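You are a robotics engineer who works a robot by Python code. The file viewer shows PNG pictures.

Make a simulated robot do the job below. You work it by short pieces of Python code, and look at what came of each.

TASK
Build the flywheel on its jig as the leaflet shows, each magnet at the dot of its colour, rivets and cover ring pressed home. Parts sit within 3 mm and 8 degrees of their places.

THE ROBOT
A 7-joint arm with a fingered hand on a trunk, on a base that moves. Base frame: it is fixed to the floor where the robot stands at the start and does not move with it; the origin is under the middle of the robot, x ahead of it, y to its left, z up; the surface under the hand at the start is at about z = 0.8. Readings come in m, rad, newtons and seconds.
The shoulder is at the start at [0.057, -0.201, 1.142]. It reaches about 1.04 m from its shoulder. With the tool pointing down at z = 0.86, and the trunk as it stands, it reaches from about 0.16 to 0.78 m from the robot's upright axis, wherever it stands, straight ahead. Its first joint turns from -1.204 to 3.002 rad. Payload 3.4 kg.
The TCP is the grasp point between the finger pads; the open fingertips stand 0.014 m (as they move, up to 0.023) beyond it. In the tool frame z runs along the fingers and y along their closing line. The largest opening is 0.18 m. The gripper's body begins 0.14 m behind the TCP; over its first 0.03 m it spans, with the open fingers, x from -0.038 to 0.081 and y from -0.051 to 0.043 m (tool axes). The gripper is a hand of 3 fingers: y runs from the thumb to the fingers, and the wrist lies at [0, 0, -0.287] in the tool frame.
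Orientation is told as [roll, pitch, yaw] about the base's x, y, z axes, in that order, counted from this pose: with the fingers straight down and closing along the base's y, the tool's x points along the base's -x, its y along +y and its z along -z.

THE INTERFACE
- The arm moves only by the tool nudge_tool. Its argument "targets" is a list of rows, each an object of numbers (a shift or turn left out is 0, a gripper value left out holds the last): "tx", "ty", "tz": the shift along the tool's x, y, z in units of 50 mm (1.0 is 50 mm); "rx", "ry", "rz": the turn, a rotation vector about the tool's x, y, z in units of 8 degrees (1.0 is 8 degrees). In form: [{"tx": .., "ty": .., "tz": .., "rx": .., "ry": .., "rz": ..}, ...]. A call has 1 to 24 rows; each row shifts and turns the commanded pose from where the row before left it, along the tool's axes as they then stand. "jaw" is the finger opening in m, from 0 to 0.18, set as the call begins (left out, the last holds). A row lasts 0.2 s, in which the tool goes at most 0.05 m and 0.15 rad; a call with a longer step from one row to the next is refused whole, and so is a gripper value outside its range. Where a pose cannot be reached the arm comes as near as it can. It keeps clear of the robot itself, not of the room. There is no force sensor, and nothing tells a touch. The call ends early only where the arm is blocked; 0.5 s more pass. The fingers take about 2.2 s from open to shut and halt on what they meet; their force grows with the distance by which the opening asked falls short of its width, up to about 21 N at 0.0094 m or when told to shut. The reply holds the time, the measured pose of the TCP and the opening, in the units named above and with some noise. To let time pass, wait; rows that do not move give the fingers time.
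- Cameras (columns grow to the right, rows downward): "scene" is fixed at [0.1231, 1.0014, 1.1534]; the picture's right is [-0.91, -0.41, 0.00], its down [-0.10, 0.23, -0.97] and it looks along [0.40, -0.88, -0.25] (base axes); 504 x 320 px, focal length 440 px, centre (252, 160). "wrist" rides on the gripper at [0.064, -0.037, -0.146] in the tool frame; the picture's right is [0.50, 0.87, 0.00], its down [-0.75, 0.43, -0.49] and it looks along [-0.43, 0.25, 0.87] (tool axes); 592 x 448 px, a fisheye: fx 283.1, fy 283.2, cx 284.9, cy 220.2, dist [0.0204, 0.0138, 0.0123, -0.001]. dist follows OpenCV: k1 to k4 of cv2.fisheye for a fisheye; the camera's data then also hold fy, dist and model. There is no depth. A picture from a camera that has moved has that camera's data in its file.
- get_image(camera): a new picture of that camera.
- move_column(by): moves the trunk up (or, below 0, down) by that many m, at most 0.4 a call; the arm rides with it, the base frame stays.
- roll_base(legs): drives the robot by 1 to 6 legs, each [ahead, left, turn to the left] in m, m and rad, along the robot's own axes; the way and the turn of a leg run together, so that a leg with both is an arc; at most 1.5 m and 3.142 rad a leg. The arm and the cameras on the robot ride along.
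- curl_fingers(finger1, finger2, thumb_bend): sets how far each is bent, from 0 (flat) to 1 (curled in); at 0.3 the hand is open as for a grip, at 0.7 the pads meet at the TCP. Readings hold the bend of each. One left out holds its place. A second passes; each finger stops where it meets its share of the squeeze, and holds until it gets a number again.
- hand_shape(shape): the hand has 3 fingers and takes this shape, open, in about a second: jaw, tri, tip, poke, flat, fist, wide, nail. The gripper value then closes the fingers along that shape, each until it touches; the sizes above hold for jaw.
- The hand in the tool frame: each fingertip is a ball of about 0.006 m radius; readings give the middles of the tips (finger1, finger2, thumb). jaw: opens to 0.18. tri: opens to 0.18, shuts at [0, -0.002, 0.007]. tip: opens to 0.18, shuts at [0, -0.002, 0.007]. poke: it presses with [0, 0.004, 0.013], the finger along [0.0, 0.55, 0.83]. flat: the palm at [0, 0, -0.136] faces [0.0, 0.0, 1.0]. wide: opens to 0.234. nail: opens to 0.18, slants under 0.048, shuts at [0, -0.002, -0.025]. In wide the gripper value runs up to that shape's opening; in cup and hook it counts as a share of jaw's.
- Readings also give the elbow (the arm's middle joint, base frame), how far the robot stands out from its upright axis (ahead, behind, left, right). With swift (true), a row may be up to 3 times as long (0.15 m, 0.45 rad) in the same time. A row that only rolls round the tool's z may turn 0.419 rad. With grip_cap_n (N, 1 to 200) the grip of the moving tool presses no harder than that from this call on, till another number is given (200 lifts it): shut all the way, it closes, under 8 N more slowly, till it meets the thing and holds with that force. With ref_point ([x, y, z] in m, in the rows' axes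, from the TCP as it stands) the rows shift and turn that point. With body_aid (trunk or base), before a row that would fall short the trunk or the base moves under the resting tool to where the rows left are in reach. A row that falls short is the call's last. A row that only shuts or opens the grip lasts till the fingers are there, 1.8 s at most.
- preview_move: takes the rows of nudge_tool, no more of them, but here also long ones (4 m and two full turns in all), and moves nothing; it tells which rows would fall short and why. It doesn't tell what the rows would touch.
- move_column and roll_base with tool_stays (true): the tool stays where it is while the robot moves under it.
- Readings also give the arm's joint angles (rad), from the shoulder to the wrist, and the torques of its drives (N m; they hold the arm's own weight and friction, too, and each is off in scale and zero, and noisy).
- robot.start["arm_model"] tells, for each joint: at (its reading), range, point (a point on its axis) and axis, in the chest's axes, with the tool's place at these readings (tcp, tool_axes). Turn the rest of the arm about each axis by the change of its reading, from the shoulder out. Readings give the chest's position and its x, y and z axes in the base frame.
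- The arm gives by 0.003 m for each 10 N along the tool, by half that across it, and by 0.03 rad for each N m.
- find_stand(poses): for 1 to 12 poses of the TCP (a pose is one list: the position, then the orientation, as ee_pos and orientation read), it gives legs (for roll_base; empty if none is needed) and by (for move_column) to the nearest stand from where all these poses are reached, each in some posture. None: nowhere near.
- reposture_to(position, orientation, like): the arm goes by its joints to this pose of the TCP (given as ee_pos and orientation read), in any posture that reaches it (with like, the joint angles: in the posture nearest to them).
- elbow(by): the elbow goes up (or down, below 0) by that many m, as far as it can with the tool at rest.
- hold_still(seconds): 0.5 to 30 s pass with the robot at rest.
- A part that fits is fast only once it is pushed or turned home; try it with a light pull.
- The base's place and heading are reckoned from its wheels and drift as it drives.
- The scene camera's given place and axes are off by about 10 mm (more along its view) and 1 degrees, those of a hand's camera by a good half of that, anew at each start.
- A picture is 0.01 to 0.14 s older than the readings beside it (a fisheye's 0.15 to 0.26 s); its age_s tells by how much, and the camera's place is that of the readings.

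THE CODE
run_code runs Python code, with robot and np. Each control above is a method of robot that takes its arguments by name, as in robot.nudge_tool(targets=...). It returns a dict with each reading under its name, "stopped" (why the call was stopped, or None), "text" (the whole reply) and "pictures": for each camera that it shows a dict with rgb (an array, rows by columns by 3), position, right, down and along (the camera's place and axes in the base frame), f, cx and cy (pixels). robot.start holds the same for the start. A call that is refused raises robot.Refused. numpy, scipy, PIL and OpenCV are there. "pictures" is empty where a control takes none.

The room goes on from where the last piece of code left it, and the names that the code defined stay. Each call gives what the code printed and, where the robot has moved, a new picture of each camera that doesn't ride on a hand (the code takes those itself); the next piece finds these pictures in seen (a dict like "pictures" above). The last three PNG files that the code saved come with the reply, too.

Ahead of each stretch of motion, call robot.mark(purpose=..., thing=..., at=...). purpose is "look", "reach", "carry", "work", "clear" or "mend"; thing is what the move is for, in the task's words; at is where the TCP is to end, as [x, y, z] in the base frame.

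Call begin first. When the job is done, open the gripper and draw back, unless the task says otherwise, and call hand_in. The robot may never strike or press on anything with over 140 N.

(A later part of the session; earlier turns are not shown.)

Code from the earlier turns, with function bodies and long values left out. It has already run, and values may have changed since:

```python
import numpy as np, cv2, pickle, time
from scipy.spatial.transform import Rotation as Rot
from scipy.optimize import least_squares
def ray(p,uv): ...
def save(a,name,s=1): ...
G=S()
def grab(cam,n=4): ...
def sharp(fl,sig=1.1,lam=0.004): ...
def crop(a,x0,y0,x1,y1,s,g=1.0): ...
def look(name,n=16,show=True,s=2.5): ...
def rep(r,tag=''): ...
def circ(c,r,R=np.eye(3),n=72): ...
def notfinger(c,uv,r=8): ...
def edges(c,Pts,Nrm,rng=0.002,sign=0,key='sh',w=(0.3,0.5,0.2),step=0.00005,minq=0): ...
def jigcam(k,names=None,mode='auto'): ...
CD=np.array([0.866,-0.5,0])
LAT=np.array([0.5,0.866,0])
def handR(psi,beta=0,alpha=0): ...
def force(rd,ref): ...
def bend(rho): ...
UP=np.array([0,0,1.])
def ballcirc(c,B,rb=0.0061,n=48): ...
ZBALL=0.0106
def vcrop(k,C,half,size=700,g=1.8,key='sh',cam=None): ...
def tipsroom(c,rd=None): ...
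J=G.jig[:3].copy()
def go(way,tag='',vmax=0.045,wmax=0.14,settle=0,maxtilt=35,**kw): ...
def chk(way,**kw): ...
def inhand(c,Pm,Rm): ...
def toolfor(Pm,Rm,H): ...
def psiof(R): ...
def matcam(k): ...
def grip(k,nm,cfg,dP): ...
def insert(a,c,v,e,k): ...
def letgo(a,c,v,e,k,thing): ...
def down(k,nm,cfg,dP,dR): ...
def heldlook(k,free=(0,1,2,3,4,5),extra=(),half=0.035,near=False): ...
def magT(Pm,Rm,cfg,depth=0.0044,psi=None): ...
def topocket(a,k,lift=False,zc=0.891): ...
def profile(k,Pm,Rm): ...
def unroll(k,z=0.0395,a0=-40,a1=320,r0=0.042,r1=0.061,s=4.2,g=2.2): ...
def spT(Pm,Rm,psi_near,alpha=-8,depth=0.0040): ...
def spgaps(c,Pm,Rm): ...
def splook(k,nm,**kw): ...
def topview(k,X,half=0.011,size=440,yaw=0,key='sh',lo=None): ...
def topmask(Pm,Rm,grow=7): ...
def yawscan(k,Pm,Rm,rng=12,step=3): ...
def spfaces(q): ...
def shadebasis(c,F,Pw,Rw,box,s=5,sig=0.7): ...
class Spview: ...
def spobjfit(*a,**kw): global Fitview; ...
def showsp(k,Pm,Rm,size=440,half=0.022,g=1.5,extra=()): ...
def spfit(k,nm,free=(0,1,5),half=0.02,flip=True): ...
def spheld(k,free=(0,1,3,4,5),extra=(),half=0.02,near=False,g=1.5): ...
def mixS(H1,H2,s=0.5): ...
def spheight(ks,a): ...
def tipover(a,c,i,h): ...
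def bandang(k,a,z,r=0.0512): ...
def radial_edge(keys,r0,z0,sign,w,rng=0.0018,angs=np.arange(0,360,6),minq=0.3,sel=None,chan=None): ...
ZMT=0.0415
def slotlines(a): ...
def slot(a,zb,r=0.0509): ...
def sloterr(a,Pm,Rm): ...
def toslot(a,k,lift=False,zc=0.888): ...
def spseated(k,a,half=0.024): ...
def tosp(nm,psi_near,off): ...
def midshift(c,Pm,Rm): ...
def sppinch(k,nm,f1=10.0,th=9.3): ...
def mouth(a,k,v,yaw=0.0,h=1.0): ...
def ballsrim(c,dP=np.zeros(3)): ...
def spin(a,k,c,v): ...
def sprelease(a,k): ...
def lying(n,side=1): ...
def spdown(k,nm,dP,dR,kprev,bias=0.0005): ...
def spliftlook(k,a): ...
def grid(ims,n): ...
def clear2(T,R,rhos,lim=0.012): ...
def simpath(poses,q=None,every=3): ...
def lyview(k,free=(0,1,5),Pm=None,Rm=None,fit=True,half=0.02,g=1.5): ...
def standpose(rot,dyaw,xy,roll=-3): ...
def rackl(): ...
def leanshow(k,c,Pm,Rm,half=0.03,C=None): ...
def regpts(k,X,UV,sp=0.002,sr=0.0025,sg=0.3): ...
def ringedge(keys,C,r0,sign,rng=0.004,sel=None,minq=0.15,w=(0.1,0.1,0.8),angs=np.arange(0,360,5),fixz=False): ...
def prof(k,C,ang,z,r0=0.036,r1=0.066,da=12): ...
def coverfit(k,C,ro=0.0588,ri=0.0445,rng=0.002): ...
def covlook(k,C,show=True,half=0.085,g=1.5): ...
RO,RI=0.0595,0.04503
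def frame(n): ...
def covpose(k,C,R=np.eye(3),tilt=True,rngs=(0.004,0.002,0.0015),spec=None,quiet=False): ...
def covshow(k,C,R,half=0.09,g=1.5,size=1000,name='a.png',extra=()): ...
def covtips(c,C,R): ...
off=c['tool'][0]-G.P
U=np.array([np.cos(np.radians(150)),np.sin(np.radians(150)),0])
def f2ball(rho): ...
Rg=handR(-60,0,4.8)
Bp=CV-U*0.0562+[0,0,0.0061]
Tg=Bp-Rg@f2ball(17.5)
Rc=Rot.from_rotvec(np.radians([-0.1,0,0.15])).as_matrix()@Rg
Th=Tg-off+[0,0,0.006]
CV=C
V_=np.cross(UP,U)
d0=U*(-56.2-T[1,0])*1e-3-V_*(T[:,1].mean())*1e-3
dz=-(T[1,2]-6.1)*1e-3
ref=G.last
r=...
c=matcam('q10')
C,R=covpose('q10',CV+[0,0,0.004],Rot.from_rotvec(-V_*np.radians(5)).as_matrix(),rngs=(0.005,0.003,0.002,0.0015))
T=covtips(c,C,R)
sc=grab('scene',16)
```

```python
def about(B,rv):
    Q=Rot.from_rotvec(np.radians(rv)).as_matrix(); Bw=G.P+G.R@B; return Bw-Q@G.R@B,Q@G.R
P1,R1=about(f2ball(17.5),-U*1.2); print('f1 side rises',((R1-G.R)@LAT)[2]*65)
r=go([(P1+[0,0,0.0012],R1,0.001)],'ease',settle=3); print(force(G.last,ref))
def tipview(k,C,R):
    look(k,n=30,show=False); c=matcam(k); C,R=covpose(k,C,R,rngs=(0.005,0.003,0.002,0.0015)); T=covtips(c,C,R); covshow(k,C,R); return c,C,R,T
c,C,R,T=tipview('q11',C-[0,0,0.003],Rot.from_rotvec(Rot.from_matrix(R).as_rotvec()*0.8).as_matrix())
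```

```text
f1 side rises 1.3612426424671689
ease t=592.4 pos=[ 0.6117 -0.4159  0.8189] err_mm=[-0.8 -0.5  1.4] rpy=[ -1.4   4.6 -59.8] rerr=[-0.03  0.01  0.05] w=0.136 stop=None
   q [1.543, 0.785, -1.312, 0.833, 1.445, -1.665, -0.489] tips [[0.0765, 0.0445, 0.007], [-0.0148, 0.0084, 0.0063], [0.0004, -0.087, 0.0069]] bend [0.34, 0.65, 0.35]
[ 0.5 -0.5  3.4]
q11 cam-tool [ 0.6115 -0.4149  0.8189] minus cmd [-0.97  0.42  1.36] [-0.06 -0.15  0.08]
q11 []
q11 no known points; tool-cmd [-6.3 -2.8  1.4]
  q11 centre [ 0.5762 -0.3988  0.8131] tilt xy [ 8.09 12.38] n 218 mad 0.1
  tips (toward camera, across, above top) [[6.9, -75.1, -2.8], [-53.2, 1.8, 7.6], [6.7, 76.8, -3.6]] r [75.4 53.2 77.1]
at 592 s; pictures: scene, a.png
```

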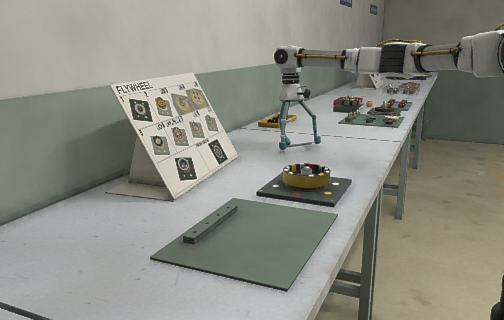

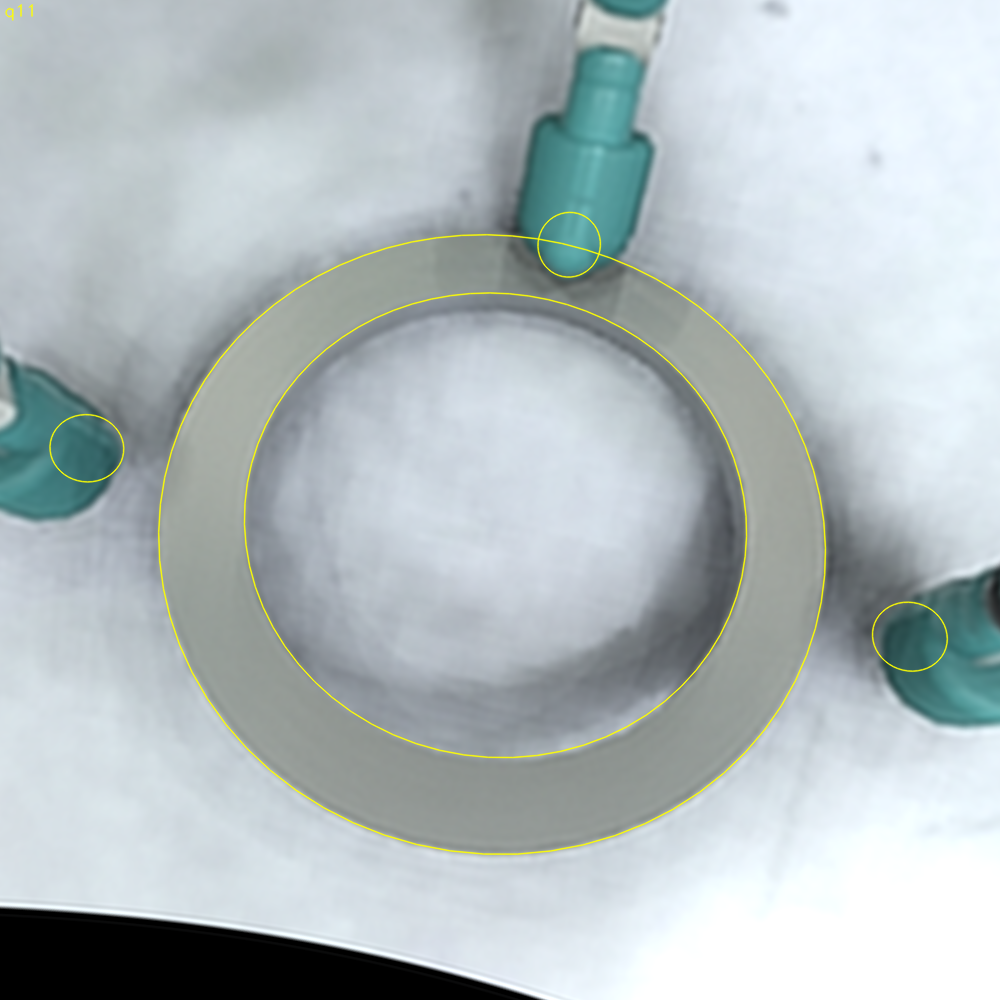

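```python
robot.mark(purpose='reach',thing='cover ring',at=G.P.tolist())
r=robot.curl_fingers(finger1=bend(65),thumb_bend=bend(65)); rep(r,'pinch')
r=go([(G.P,None)],'wait',settle=2); print(force(G.last,ref))
c,C,R,T=tipview('q12',C,R)
```

```text
pinch t=593.8 pos=[ 0.6117 -0.4158  0.8188] err_mm=[-0.8 -0.4  1.3] rpy=[ -1.4   4.6 -59.8] rerr=[-0.03  0.01  0.05] w=0.1123 stop=None
   q [1.543, 0.787, -1.312, 0.834, 1.445, -1.665, -0.489] tips [[0.0637, 0.0366, 0.0079], [-0.0148, 0.0084, 0.0063], [-0.0005, -0.0724, 0.0085]] bend [0.4, 0.65, 0.4]
wait t=594.6 pos=[ 0.6116 -0.4158  0.8186] err_mm=[-0.9 -0.4  1.1] rpy=[ -1.4   4.6 -59.8] rerr=[-0.03  0.01  0.05] w=0.1092 stop=None
   q [1.543, 0.787, -1.312, 0.834, 1.445, -1.665, -0.489] tips [[0.0629, 0.0375, 0.0083], [-0.0148, 0.0084, 0.0063], [-0.0002, -0.0716, 0.0064]] bend [0.41, 0.65, 0.41]
[ 0.3 -0.3  2.7]
q12 cam-tool [ 0.6115 -0.4148  0.8186] minus cmd [-1.07  0.53  1.02] [-0.06 -0.12  0.08]
q12 []
q12 no known points; tool-cmd [-6.4 -2.7  1. ]
  q12 centre [ 0.577  -0.3997  0.8151] tilt xy [ 9.84 14.27] n 178 mad 0.09
  tips (toward camera, across, above top) [[-0.9, -62.6, -4.6], [-52.2, 1.5, 7.3], [-0.8, 63.4, -3.9]] r [62.6 52.3 63.4]
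at 595 s; pictures: scene, a.png
```

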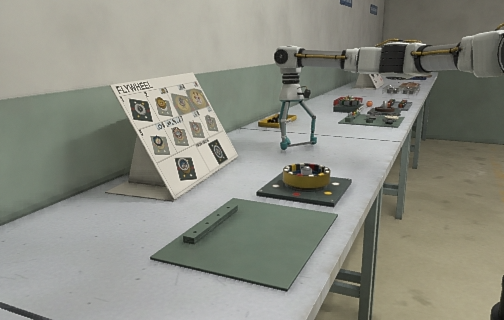

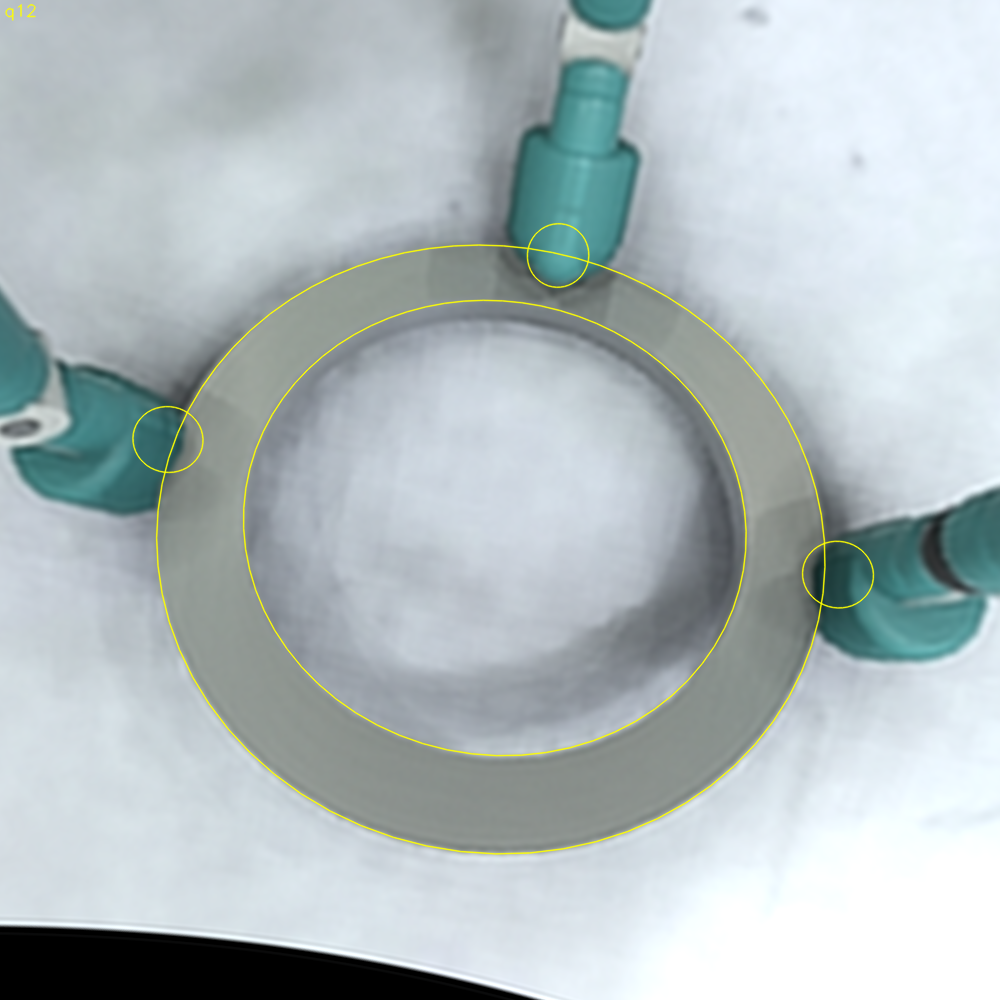

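```python
G.H=inhand(c,C,R)
robot.mark(purpose='carry',thing='cover ring',at=[0.462,-0.018,0.865])
r=go([(G.P+[0,0,0.006],None,0.003),(G.P+[0,0,0.014],None,0.004)],'lift',settle=3); print(force(G.last,ref))
c,C,R,T=tipview('q13',C+[0,0,0.012],R)
sc=grab('scene',16); save(crop(sharp(sc['fl'],0.9,0.02),255,110,345,170,12),'b.png')
```

```text
lift t=596.1 pos=[ 0.6122 -0.4141  0.832 ] err_mm=[-0.3  1.3  0.5] rpy=[ -1.3   4.8 -59.8] rerr=[ 0.17 -0.01  0.09] w=0.1085 stop=None
   q [1.557, 0.791, -1.306, 0.845, 1.443, -1.688, -0.483] tips [[0.0646, 0.0377, 0.008], [-0.0154, 0.0084, 0.0066], [-0.0003, -0.0675, 0.0072]] bend [0.39, 0.65, 0.43]
[-0.2 -0.2 -0.7]
q13 cam-tool [ 0.6123 -0.4156  0.8313] minus cmd [-0.21 -0.23 -0.21] [-0.01  0.    0.01]
q13 []
q13 no known points; tool-cmd [-5.5 -3.5 -0.2]
  q13 centre [ 0.5801 -0.3986  0.8284] tilt xy [12.01 16.77] n 134 mad 0.12
  tips (toward camera, across, above top) [[0.8, -60.9, -6.3], [-51.5, 4.5, 9.6], [-2.1, 62.6, -3.4]] r [60.9 51.6 62.7]
at 596 s; pictures: scene, a.png, b.png
```

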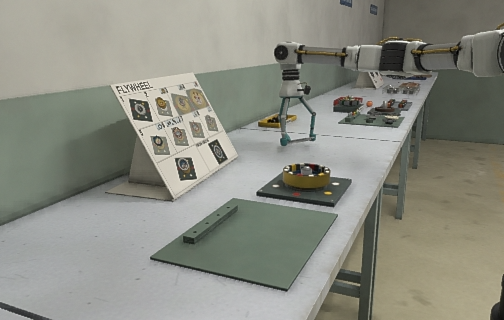

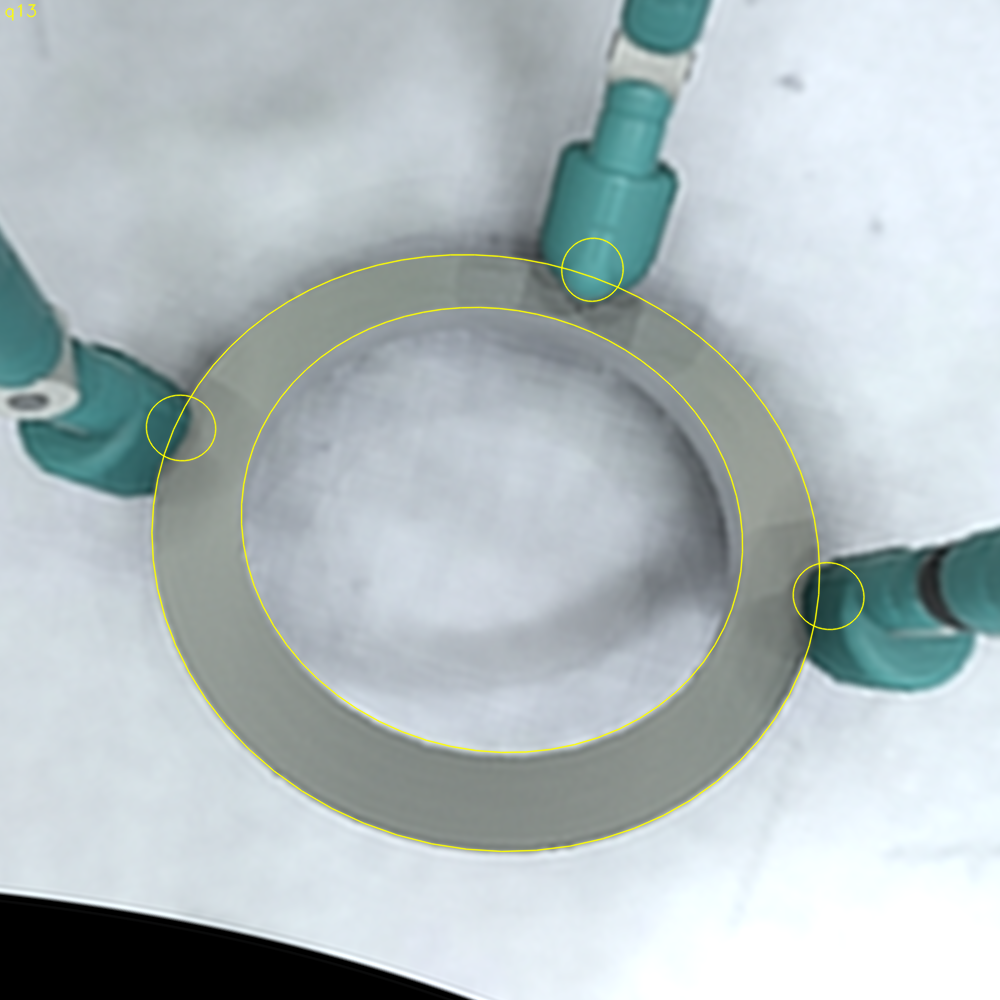

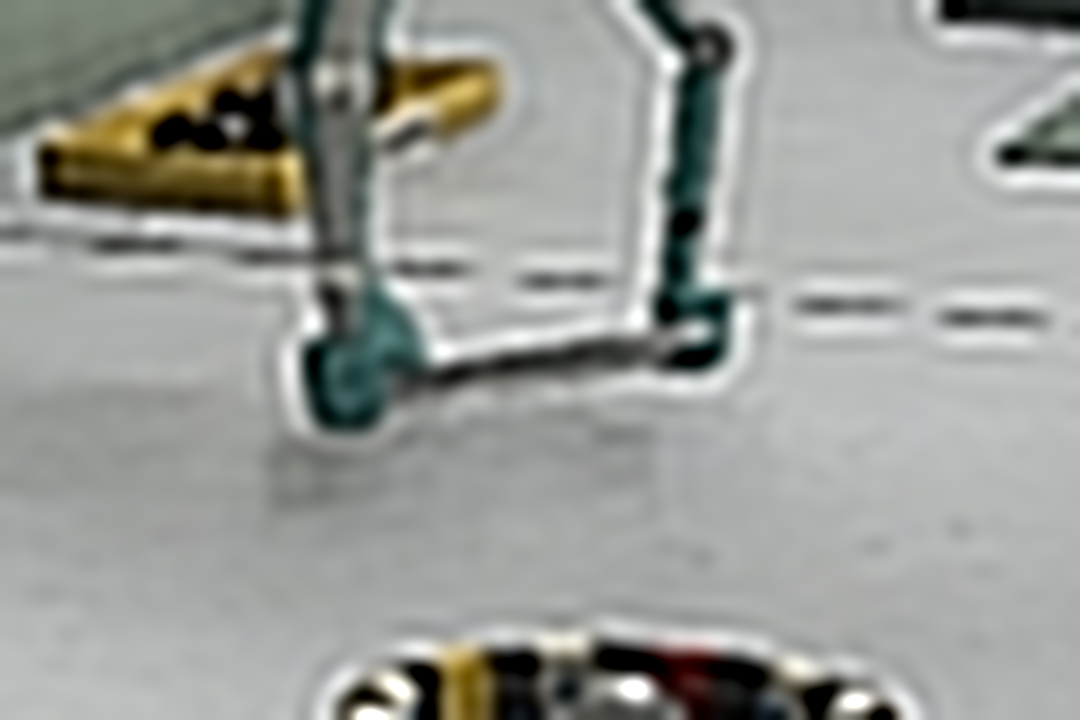

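```python
G.H=inhand(c,C,R); P_,R_=c['tool']; Rerr=R_@G.R.T; off=np.array([-0.005,-0.003,-0.0005])
Tp,Rp=toolfor(np.r_[J[:2],0.868],np.eye(3),G.H); Rc=Rerr.T@Rp; print(Tp,np.degrees(np.arccos(-Rp[2,2])),psiof(Rp))
rv=Rot.from_matrix(Rc@G.R.T).as_rotvec(); n=19; t=np.linspace(0,1,n+1)[1:]; ss=0.3*t+0.7*(3*t**2-2*t**3)
C0=G.P+G.R@G.H[0]; C1=np.r_[J[:2],0.868]-off; way=[]
sm=lambda x:(lambda y:3*y*y-2*y**3)(np.clip(x,0,1))
for s in ss:
    Rk=Rot.from_rotvec(rv*sm(s/0.6)).as_matrix()@G.R; Ck=C0+(C1-C0)*s; Ck[2]=C0[2]+(0.879-C0[2])*sm(s/0.68)+(C1[2]-0.879)*sm((s-0.9)/0.1)
    way.append((Ck-Rk@G.H[0],Rk))
print([(int(np.linalg.norm((P+off+Rk@G.H[0]-J)[:2])*1e3),int((P+off+Rk@G.H[0])[2]*1e3)) for P,Rk in way])
assert chk(way); r=go(way,'carry',settle=4); assert not r['stopped']
look('q14',n=30,show=True); c=jigcam('q14'); P_,R_=c['tool']; C,R=P_+R_@G.H[0],R_@G.H[1]; print(C)
covshow('q14',C,R,g=1.8,extra=[circ(J+[0,0,0.0399],0.0588),circ(J+[0,0,ZMT],0.0473)]);
```

```text
[ 0.44989223 -0.02150752  0.88260005] 15.811790826191768 -60.89903436424432
[(415, 828), (401, 828), (384, 830), (363, 833), (340, 838), (314, 844), (286, 851), (257, 859), (227, 866), (197, 872), (167, 876), (138, 878), (110, 878), (84, 878), (60, 878), (39, 878), (22, 873), (9, 869), (0, 868)]
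carry t=601.5 pos=[ 0.4528 -0.0177  0.8832] err_mm=[-2.2  0.7  0.1] rpy=[  7.3 -14.  -60.8] rerr=[ 0.13 -0.02 -0.05] w=0.1081 stop=None
   q [1.635, 0.733, -1.501, 2.286, 1.318, -1.77, 0.998] tips [[0.0645, 0.0376, 0.007], [-0.0154, 0.0084, 0.0066], [-0.0003, -0.0675, 0.0072]] bend [0.39, 0.65, 0.43]
q14 cam-tool [ 0.4538 -0.0182  0.8823] minus cmd [-1.11  0.2  -0.76] [0.02 0.03 0.09]
q14 ['L0', 'L3', 'L5', 'L7', 'L10', 'L12', 'Rl', 'Wn'] d [-1.3 -0.6 -0.2] [ 0.04 -0.   -0.05] res 0.36 tool-cmd [-6.4 -3.1 -0.9]
[ 0.42423701 -0.00312898  0.86761642]
at 601 s; pictures: scene, q14.png, a.png
```

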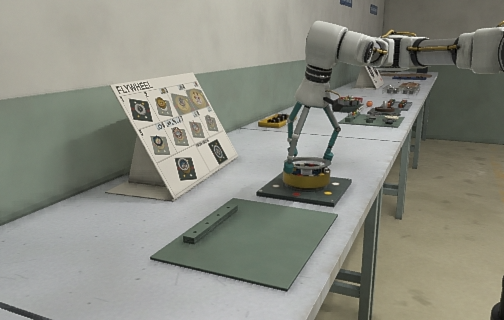

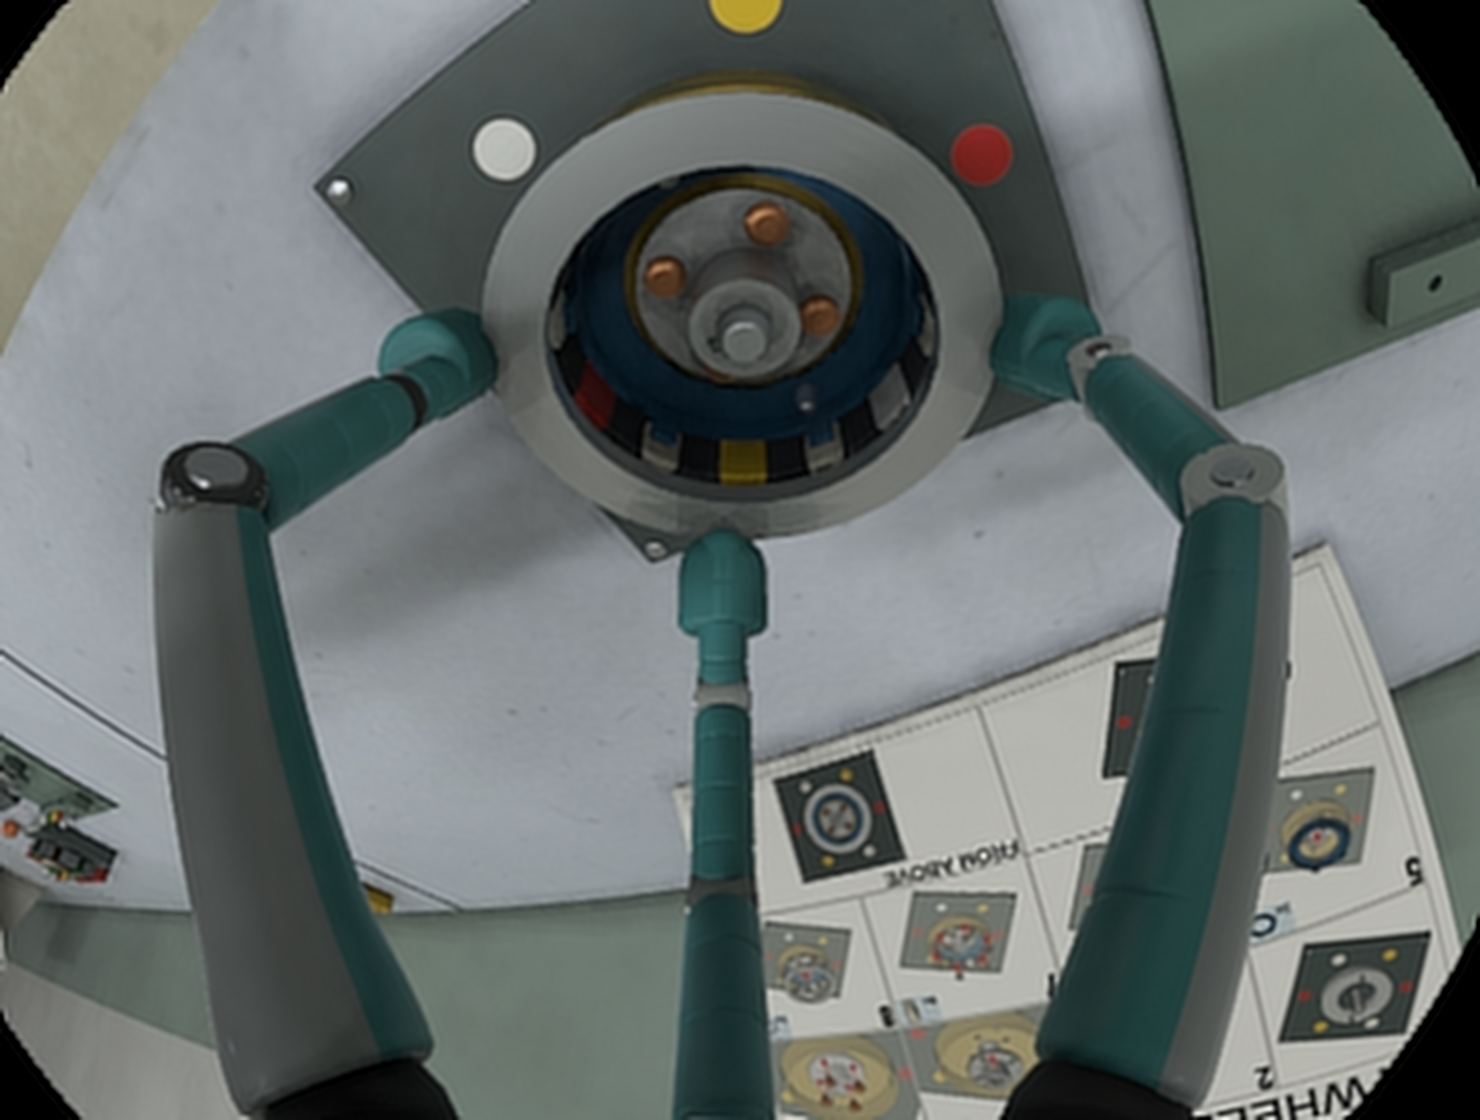

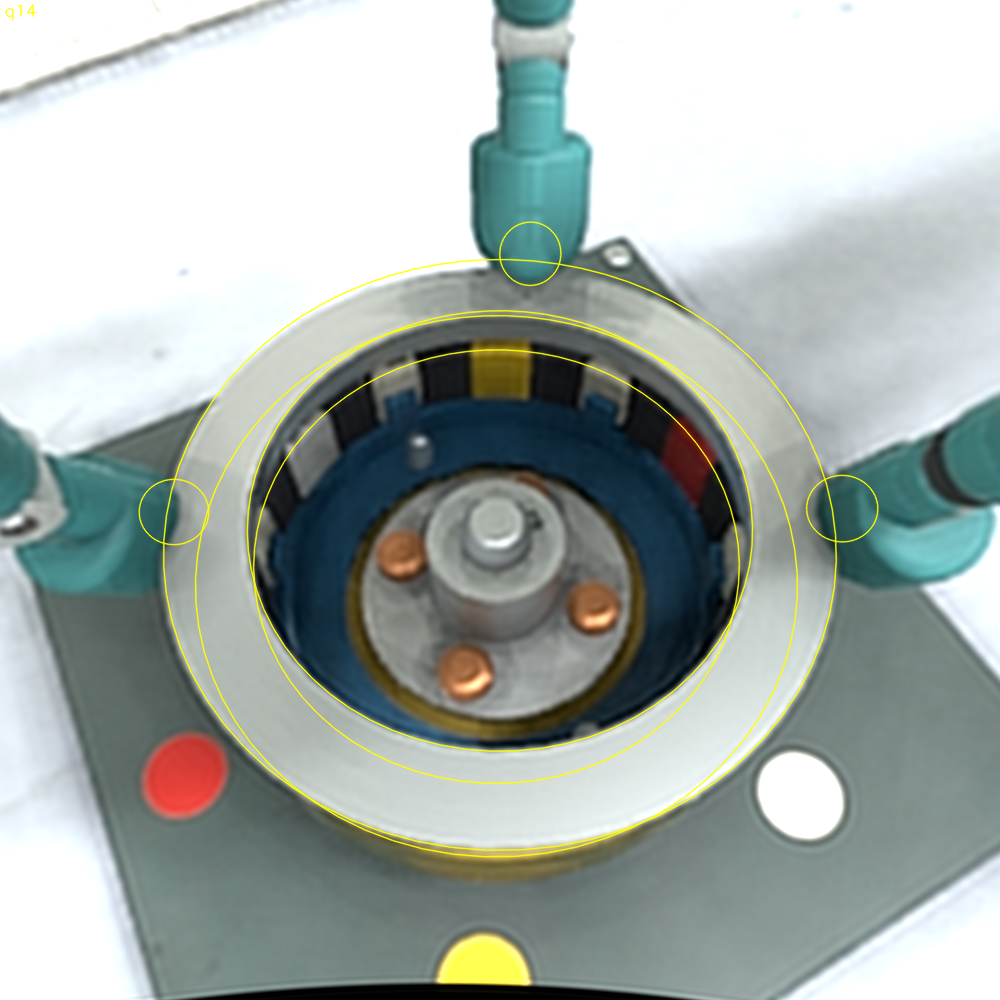

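```python
SPEC=[(RO,0,(0.3,0.4,0.3),0.25,0.6),(RI,1,(0.4,0.4,0.2),0.1,1.0)]
def covcup(k,C,R,rngs=(0.003,0.002,0.0012),**kw):
    c=G.cams[k]; C,R=covpose(k,C,R,rngs=rngs,spec=SPEC,**kw); T=covtips(c,C,R)
    print('  off the axis (mm)',np.round((C-J)[:2]*1e3-[-0.1,0.1],2),'top over the magnets %.1f'%((C[2]-J[2]-ZMT)*1e3))
    covshow(k,C,R,g=1.8,half=0.08,extra=[circ(J+[0,0,0.0399],0.0588)]); return C,R
C,R=covcup('q14',C,Rot.from_rotvec(-V_*np.radians(2.5)).as_matrix()@R)
sc=grab('scene',16); save(crop(sharp(sc['fl'],0.9,0.02),265,140,355,200,12),'b.png')
```

```text
q14 centre [ 0.4241 -0.0029  0.8674] tilt xy [1.   1.58] n 179 mad 0.09
  tips (toward camera, across, above top) [[0.4, -60.6, -6.2], [-51.3, 4.6, 11.4], [-2.4, 62.8, -3.1]] r [60.6 51.5 62.8]
  off the axis (mm) [-1.36  0.06] top over the magnets 16.4
at 601 s; pictures: a.png, b.png
```

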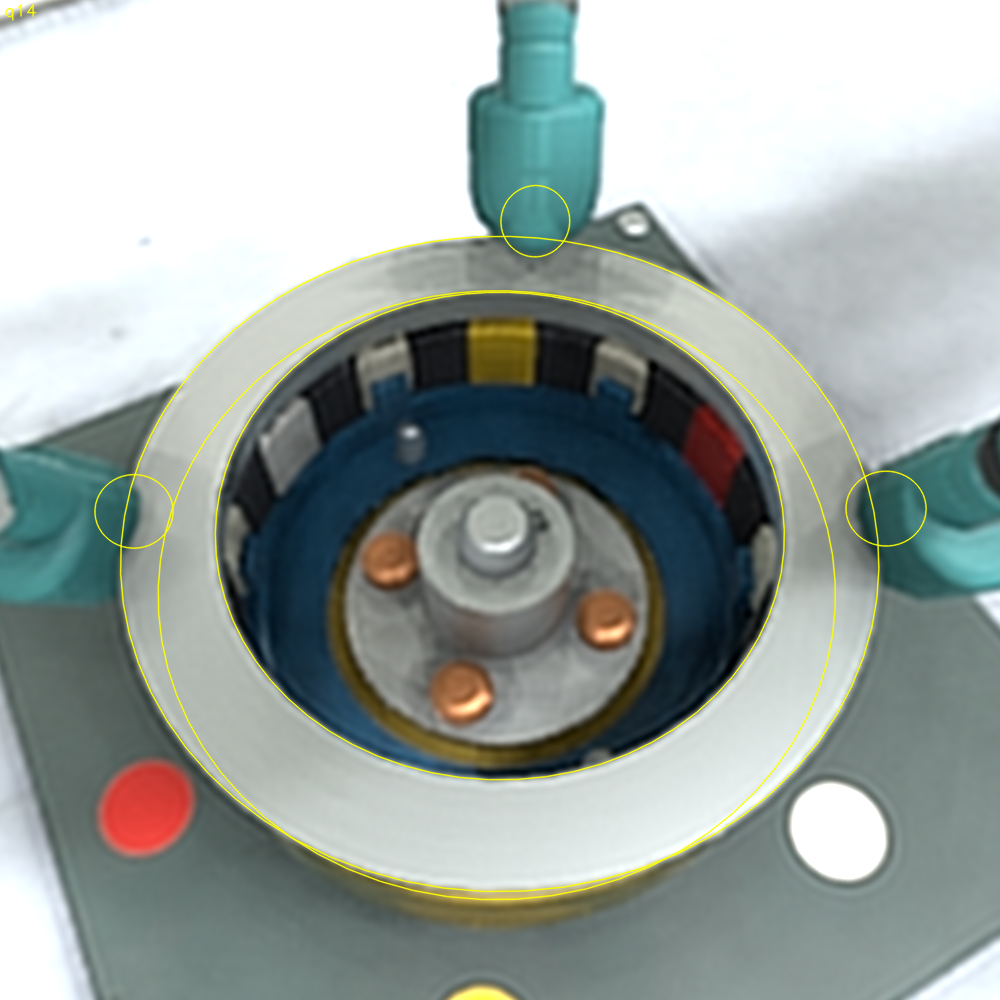

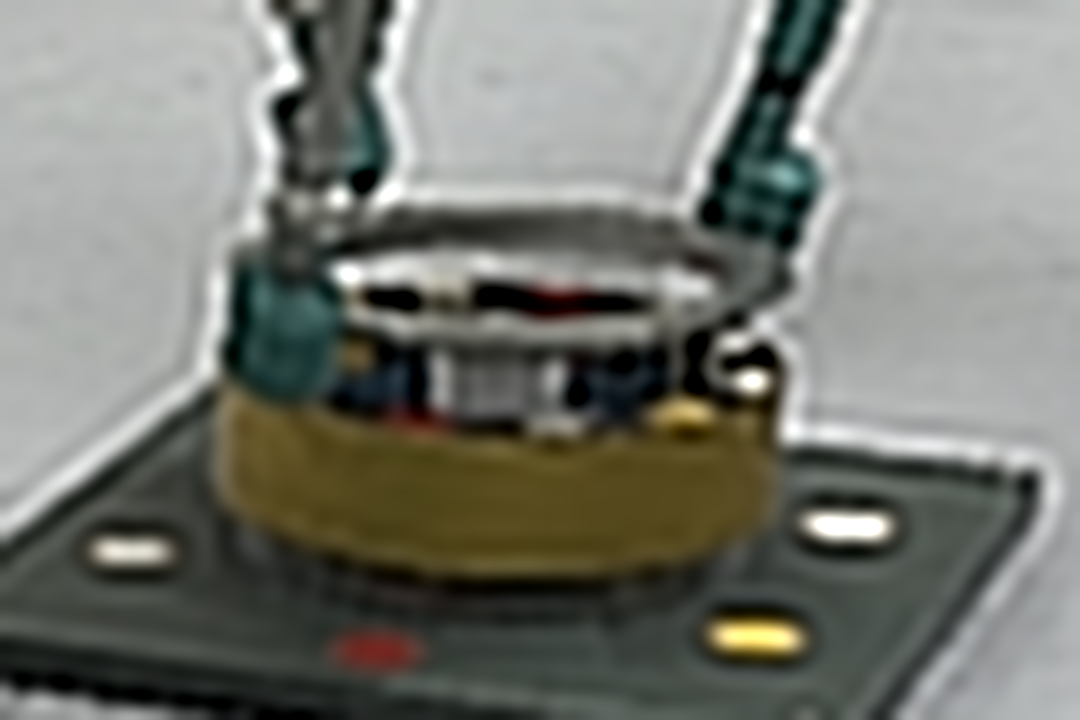

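```python
RO,RI=0.0592,0.0448; SPEC=[(RO,0,(0.3,0.4,0.3),0.25,0.6),(RI,1,(0.4,0.4,0.2),0.1,1.0)]
C,R=covcup('q14',C,R); JA=J+[-0.0001,0.0001,0]
def covmove(c,C,R,top,v=0.004,level=1.0):
    P_,R_=c['tool']; H=inhand(c,C,R); Q=Rot.from_rotvec(-level*Rot.from_matrix(R).as_rotvec()).as_matrix(); Ct=np.r_[JA[:2],J[2]+ZMT+top]
    Tp=Ct-Q@R_@H[0]; dP=Tp-P_; print('  move',np.round(dP*1e3,1),np.degrees(Rot.from_matrix(Q).as_rotvec()).round(2)); assert np.abs(dP[:2]).max()<0.005 and abs(dP[2])<0.012
    dC=Ct-C; r=go([(G.P+dP-[0,0,dC[2]*0.5],Q@G.R,v),(G.P+dP,Q@G.R,v)],'down',settle=3); return Ct,Q@R
ref=G.last; C,R=covmove(c,C,R,0.0085); print(force(G.last,ref))
look('q15',n=30,show=False); c=jigcam('q15'); C,R=covcup('q15',C,R)
```

```text
q14 centre [ 0.4238 -0.0027  0.8682] tilt xy [0.99 1.57] n 179 mad 0.09
  tips (toward camera, across, above top) [[-0.1, -60.6, -6.9], [-51.8, 4.6, 10.7], [-2.8, 62.8, -3.8]] r [60.6 52.  62.8]
  off the axis (mm) [-1.73  0.26] top over the magnets 17.1
  move [ 1.3 -0.  -7.6] [-0.99 -1.57 -0.03]
down t=602.7 pos=[ 0.4559 -0.0178  0.8753] err_mm=[-0.4  0.7 -0.2] rpy=[  8.2 -15.8 -61. ] rerr=[-0.03 -0.04  0.03] w=0.1081 stop=None
   q [1.623, 0.724, -1.524, 2.297, 1.267, -1.773, 1.016] tips [[0.0645, 0.0376, 0.007], [-0.0154, 0.0084, 0.0066], [-0.0003, -0.0675, 0.0072]] bend [0.39, 0.65, 0.43]
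[ 0.5 -0.2 -0.5]
q15 cam-tool [ 0.4547 -0.0181  0.8742] minus cmd [-1.56  0.33 -1.28] [0.23 0.   0.07]
q15 ['L0', 'L3', 'L5', 'L7', 'L10', 'L12', 'Rl', 'Wn'] d [ 0.3 -1.7  0.7] [-0.06  0.1   0.03] res 0.41 tool-cmd [-5.2 -4.1 -0.6]
  q15 centre [ 0.4266 -0.0039  0.86  ] tilt xy [ 0.08 -0.12] n 173 mad 0.06
  tips (toward camera, across, above top) [[-0.1, -60.6, -7.0], [-51.8, 4.6, 10.5], [-2.8, 62.8, -3.8]] r [60.6 52.  62.8]
  off the axis (mm) [ 1.11 -0.96] top over the magnets 8.9
at 603 s; pictures: scene, a.png
```

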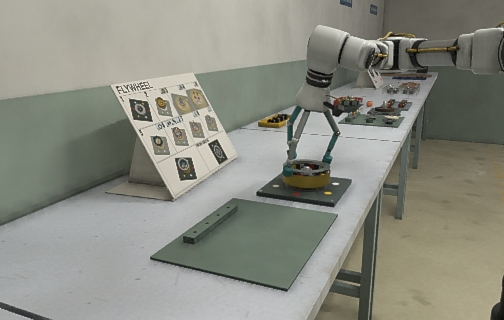

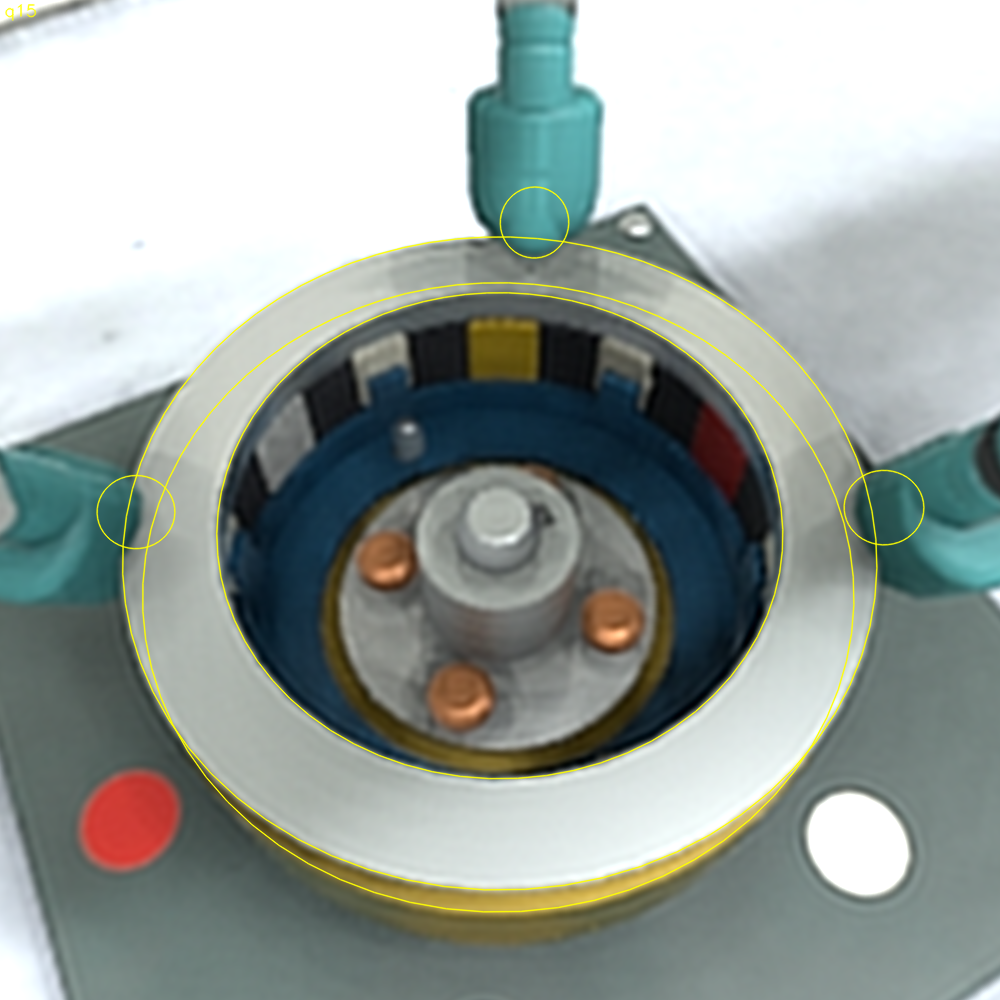

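```python
def covstep(k,c,C,R,top,gain=1.0):
    Ct=np.r_[JA[:2],J[2]+ZMT+top]; dP=(Ct-C)*[gain,gain,1]; print('  move',np.round(dP*1e3,1)); assert np.abs(dP).max()<0.005
    r=go([(G.P+dP*[1,1,0.3],None),(G.P+dP,None,0.002)],'down',settle=3); print(force(G.last,ref))
    look(k,n=30,show=False); c=jigcam(k); C,R=covcup(k,C+dP,R); return c,C,R
c,C,R=covstep('q16',c,C,R,0.0072,gain=0.85)
```

```text
move [-0.9  0.8 -1.7]
down t=603.8 pos=[ 0.454  -0.0164  0.8749] err_mm=[-1.3  1.2  1.1] rpy=[  8.2 -15.6 -61. ] rerr=[0.07 0.01 0.03] w=0.1081 stop=None
   q [1.62, 0.724, -1.525, 2.299, 1.264, -1.772, 1.019] tips [[0.0649, 0.0381, 0.0068], [-0.0154, 0.0084, 0.0066], [-0.0003, -0.0675, 0.0072]] bend [0.39, 0.65, 0.43]
[ 1.4  0.3 -1. ]
q16 cam-tool [ 0.4543 -0.0189  0.8732] minus cmd [-1.04 -1.22 -0.59] [ 0.17  0.1  -0.04]
q16 ['L0', 'L3', 'L5', 'L7', 'L10', 'L12', 'Rl', 'Wn'] d [ 0.3  0.3 -0.2] [-0.01 -0.02  0.13] res 0.39 tool-cmd [-4.7 -3.6 -0.7]
  q16 centre [ 0.4262 -0.0026  0.8581] tilt xy [0.25 0.19] n 167 mad 0.09
  tips (toward camera, across, above top) [[0.0, -61.2, -7.0], [-51.7, 4.6, 10.9], [-2.8, 62.8, -3.7]] r [61.2 51.9 62.9]
  off the axis (mm) [0.75 0.37] top over the magnets 7.0
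at 604 s; pictures: scene, a.png
```

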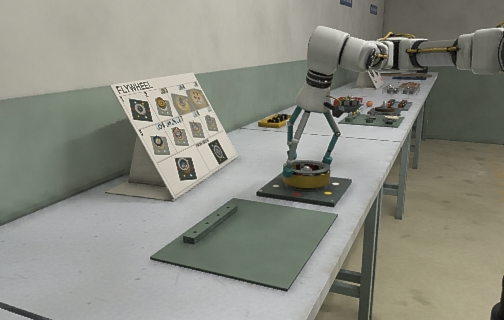

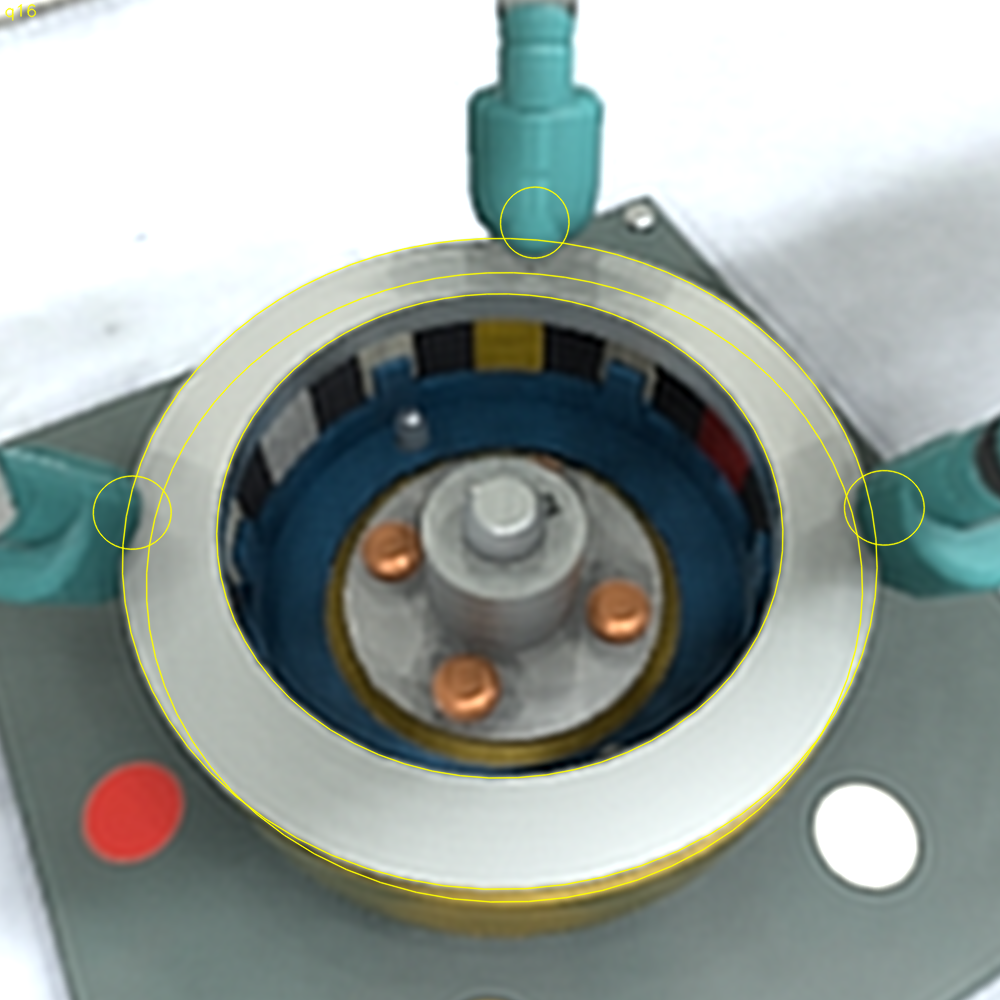

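```python
c,C,R=covstep('q17',c,C,R,0.0045,gain=1.2)
```

```text
move [-0.9 -0.4 -2.5]
down t=604.9 pos=[ 0.4531 -0.018   0.8723] err_mm=[-1.3  0.1  1. ] rpy=[  8.3 -15.5 -60.9] rerr=[ 0.27 -0.    0.12] w=0.1085 stop=None
   q [1.614, 0.73, -1.527, 2.304, 1.258, -1.766, 1.019] tips [[0.0649, 0.0381, 0.0068], [-0.0154, 0.0084, 0.0066], [0.0001, -0.0665, 0.0079]] bend [0.39, 0.65, 0.43]
[2.1 1.8 0.9]
q17 cam-tool [ 0.4539 -0.018   0.8711] minus cmd [-0.52  0.08 -0.15] [ 0.39 -0.1   0.07]
q17 ['L0', 'L3', 'L5', 'L7', 'L10', 'L12', 'Rl', 'Wn'] d [-0.3 -1.1 -0.2] [-0.01  0.11 -0.04] res 0.41 tool-cmd [-4.7 -3.7 -0.3]
  q17 centre [ 0.426  -0.0026  0.8561] tilt xy [0.47 0.6 ] n 166 mad 0.09
  tips (toward camera, across, above top) [[0.3, -60.5, -6.8], [-51.4, 5.3, 11.1], [-2.8, 62.4, -4.0]] r [60.5 51.6 62.5]
  off the axis (mm) [0.49 0.37] top over the magnets 5.1
at 605 s; pictures: scene, a.png
```

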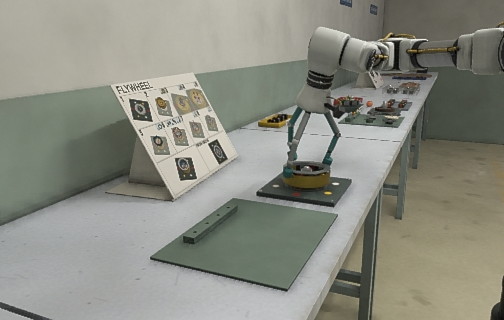

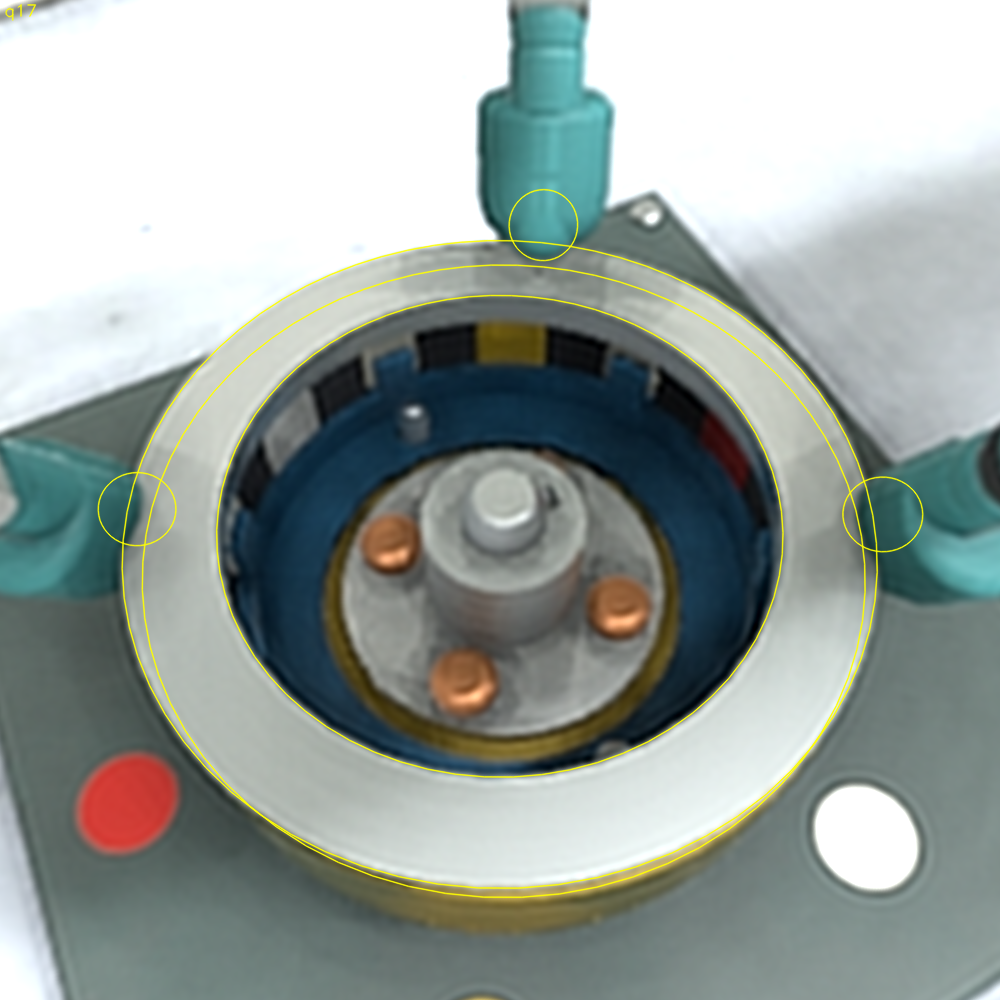

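```python
c,C,R=covstep('q18',c,C,R,0.0028,gain=0.0)
```

```text
move [-0.  -0.  -2.3]
down t=606.5 pos=[ 0.4544 -0.0172  0.8698] err_mm=[-0.   0.9  0.8] rpy=[  8.3 -15.2 -61.1] rerr=[ 0.45  0.16 -0.13] w=0.1097 stop=None
   q [1.611, 0.731, -1.531, 2.304, 1.251, -1.765, 1.023] tips [[0.0649, 0.0381, 0.0068], [-0.0154, 0.0084, 0.0066], [0.0004, -0.0682, 0.0071]] bend [0.39, 0.65, 0.42]
[3.3 3.  0.2]
q18 cam-tool [ 0.4536 -0.018   0.8673] minus cmd [-0.88  0.03 -1.71] [ 0.36  0.18 -0.21]
q18 ['L0', 'L3', 'L5', 'L7', 'L10', 'Rl', 'Wn'] d [-0.1 -0.6  1. ] [ 0.03 -0.14  0.13] res 0.37 tool-cmd [-4.9 -3.3 -0.8]
  q18 centre [ 0.4247 -0.0026  0.8515] tilt xy [-0.3   0.25] n 157 mad 0.06
  tips (toward camera, across, above top) [[-0.1, -61.5, -4.4], [-52.2, 4.3, 12.4], [-2.5, 62.8, -3.0]] r [61.5 52.4 62.8]
  off the axis (mm) [-0.76  0.38] top over the magnets 0.4
at 607 s; pictures: scene, a.png
```

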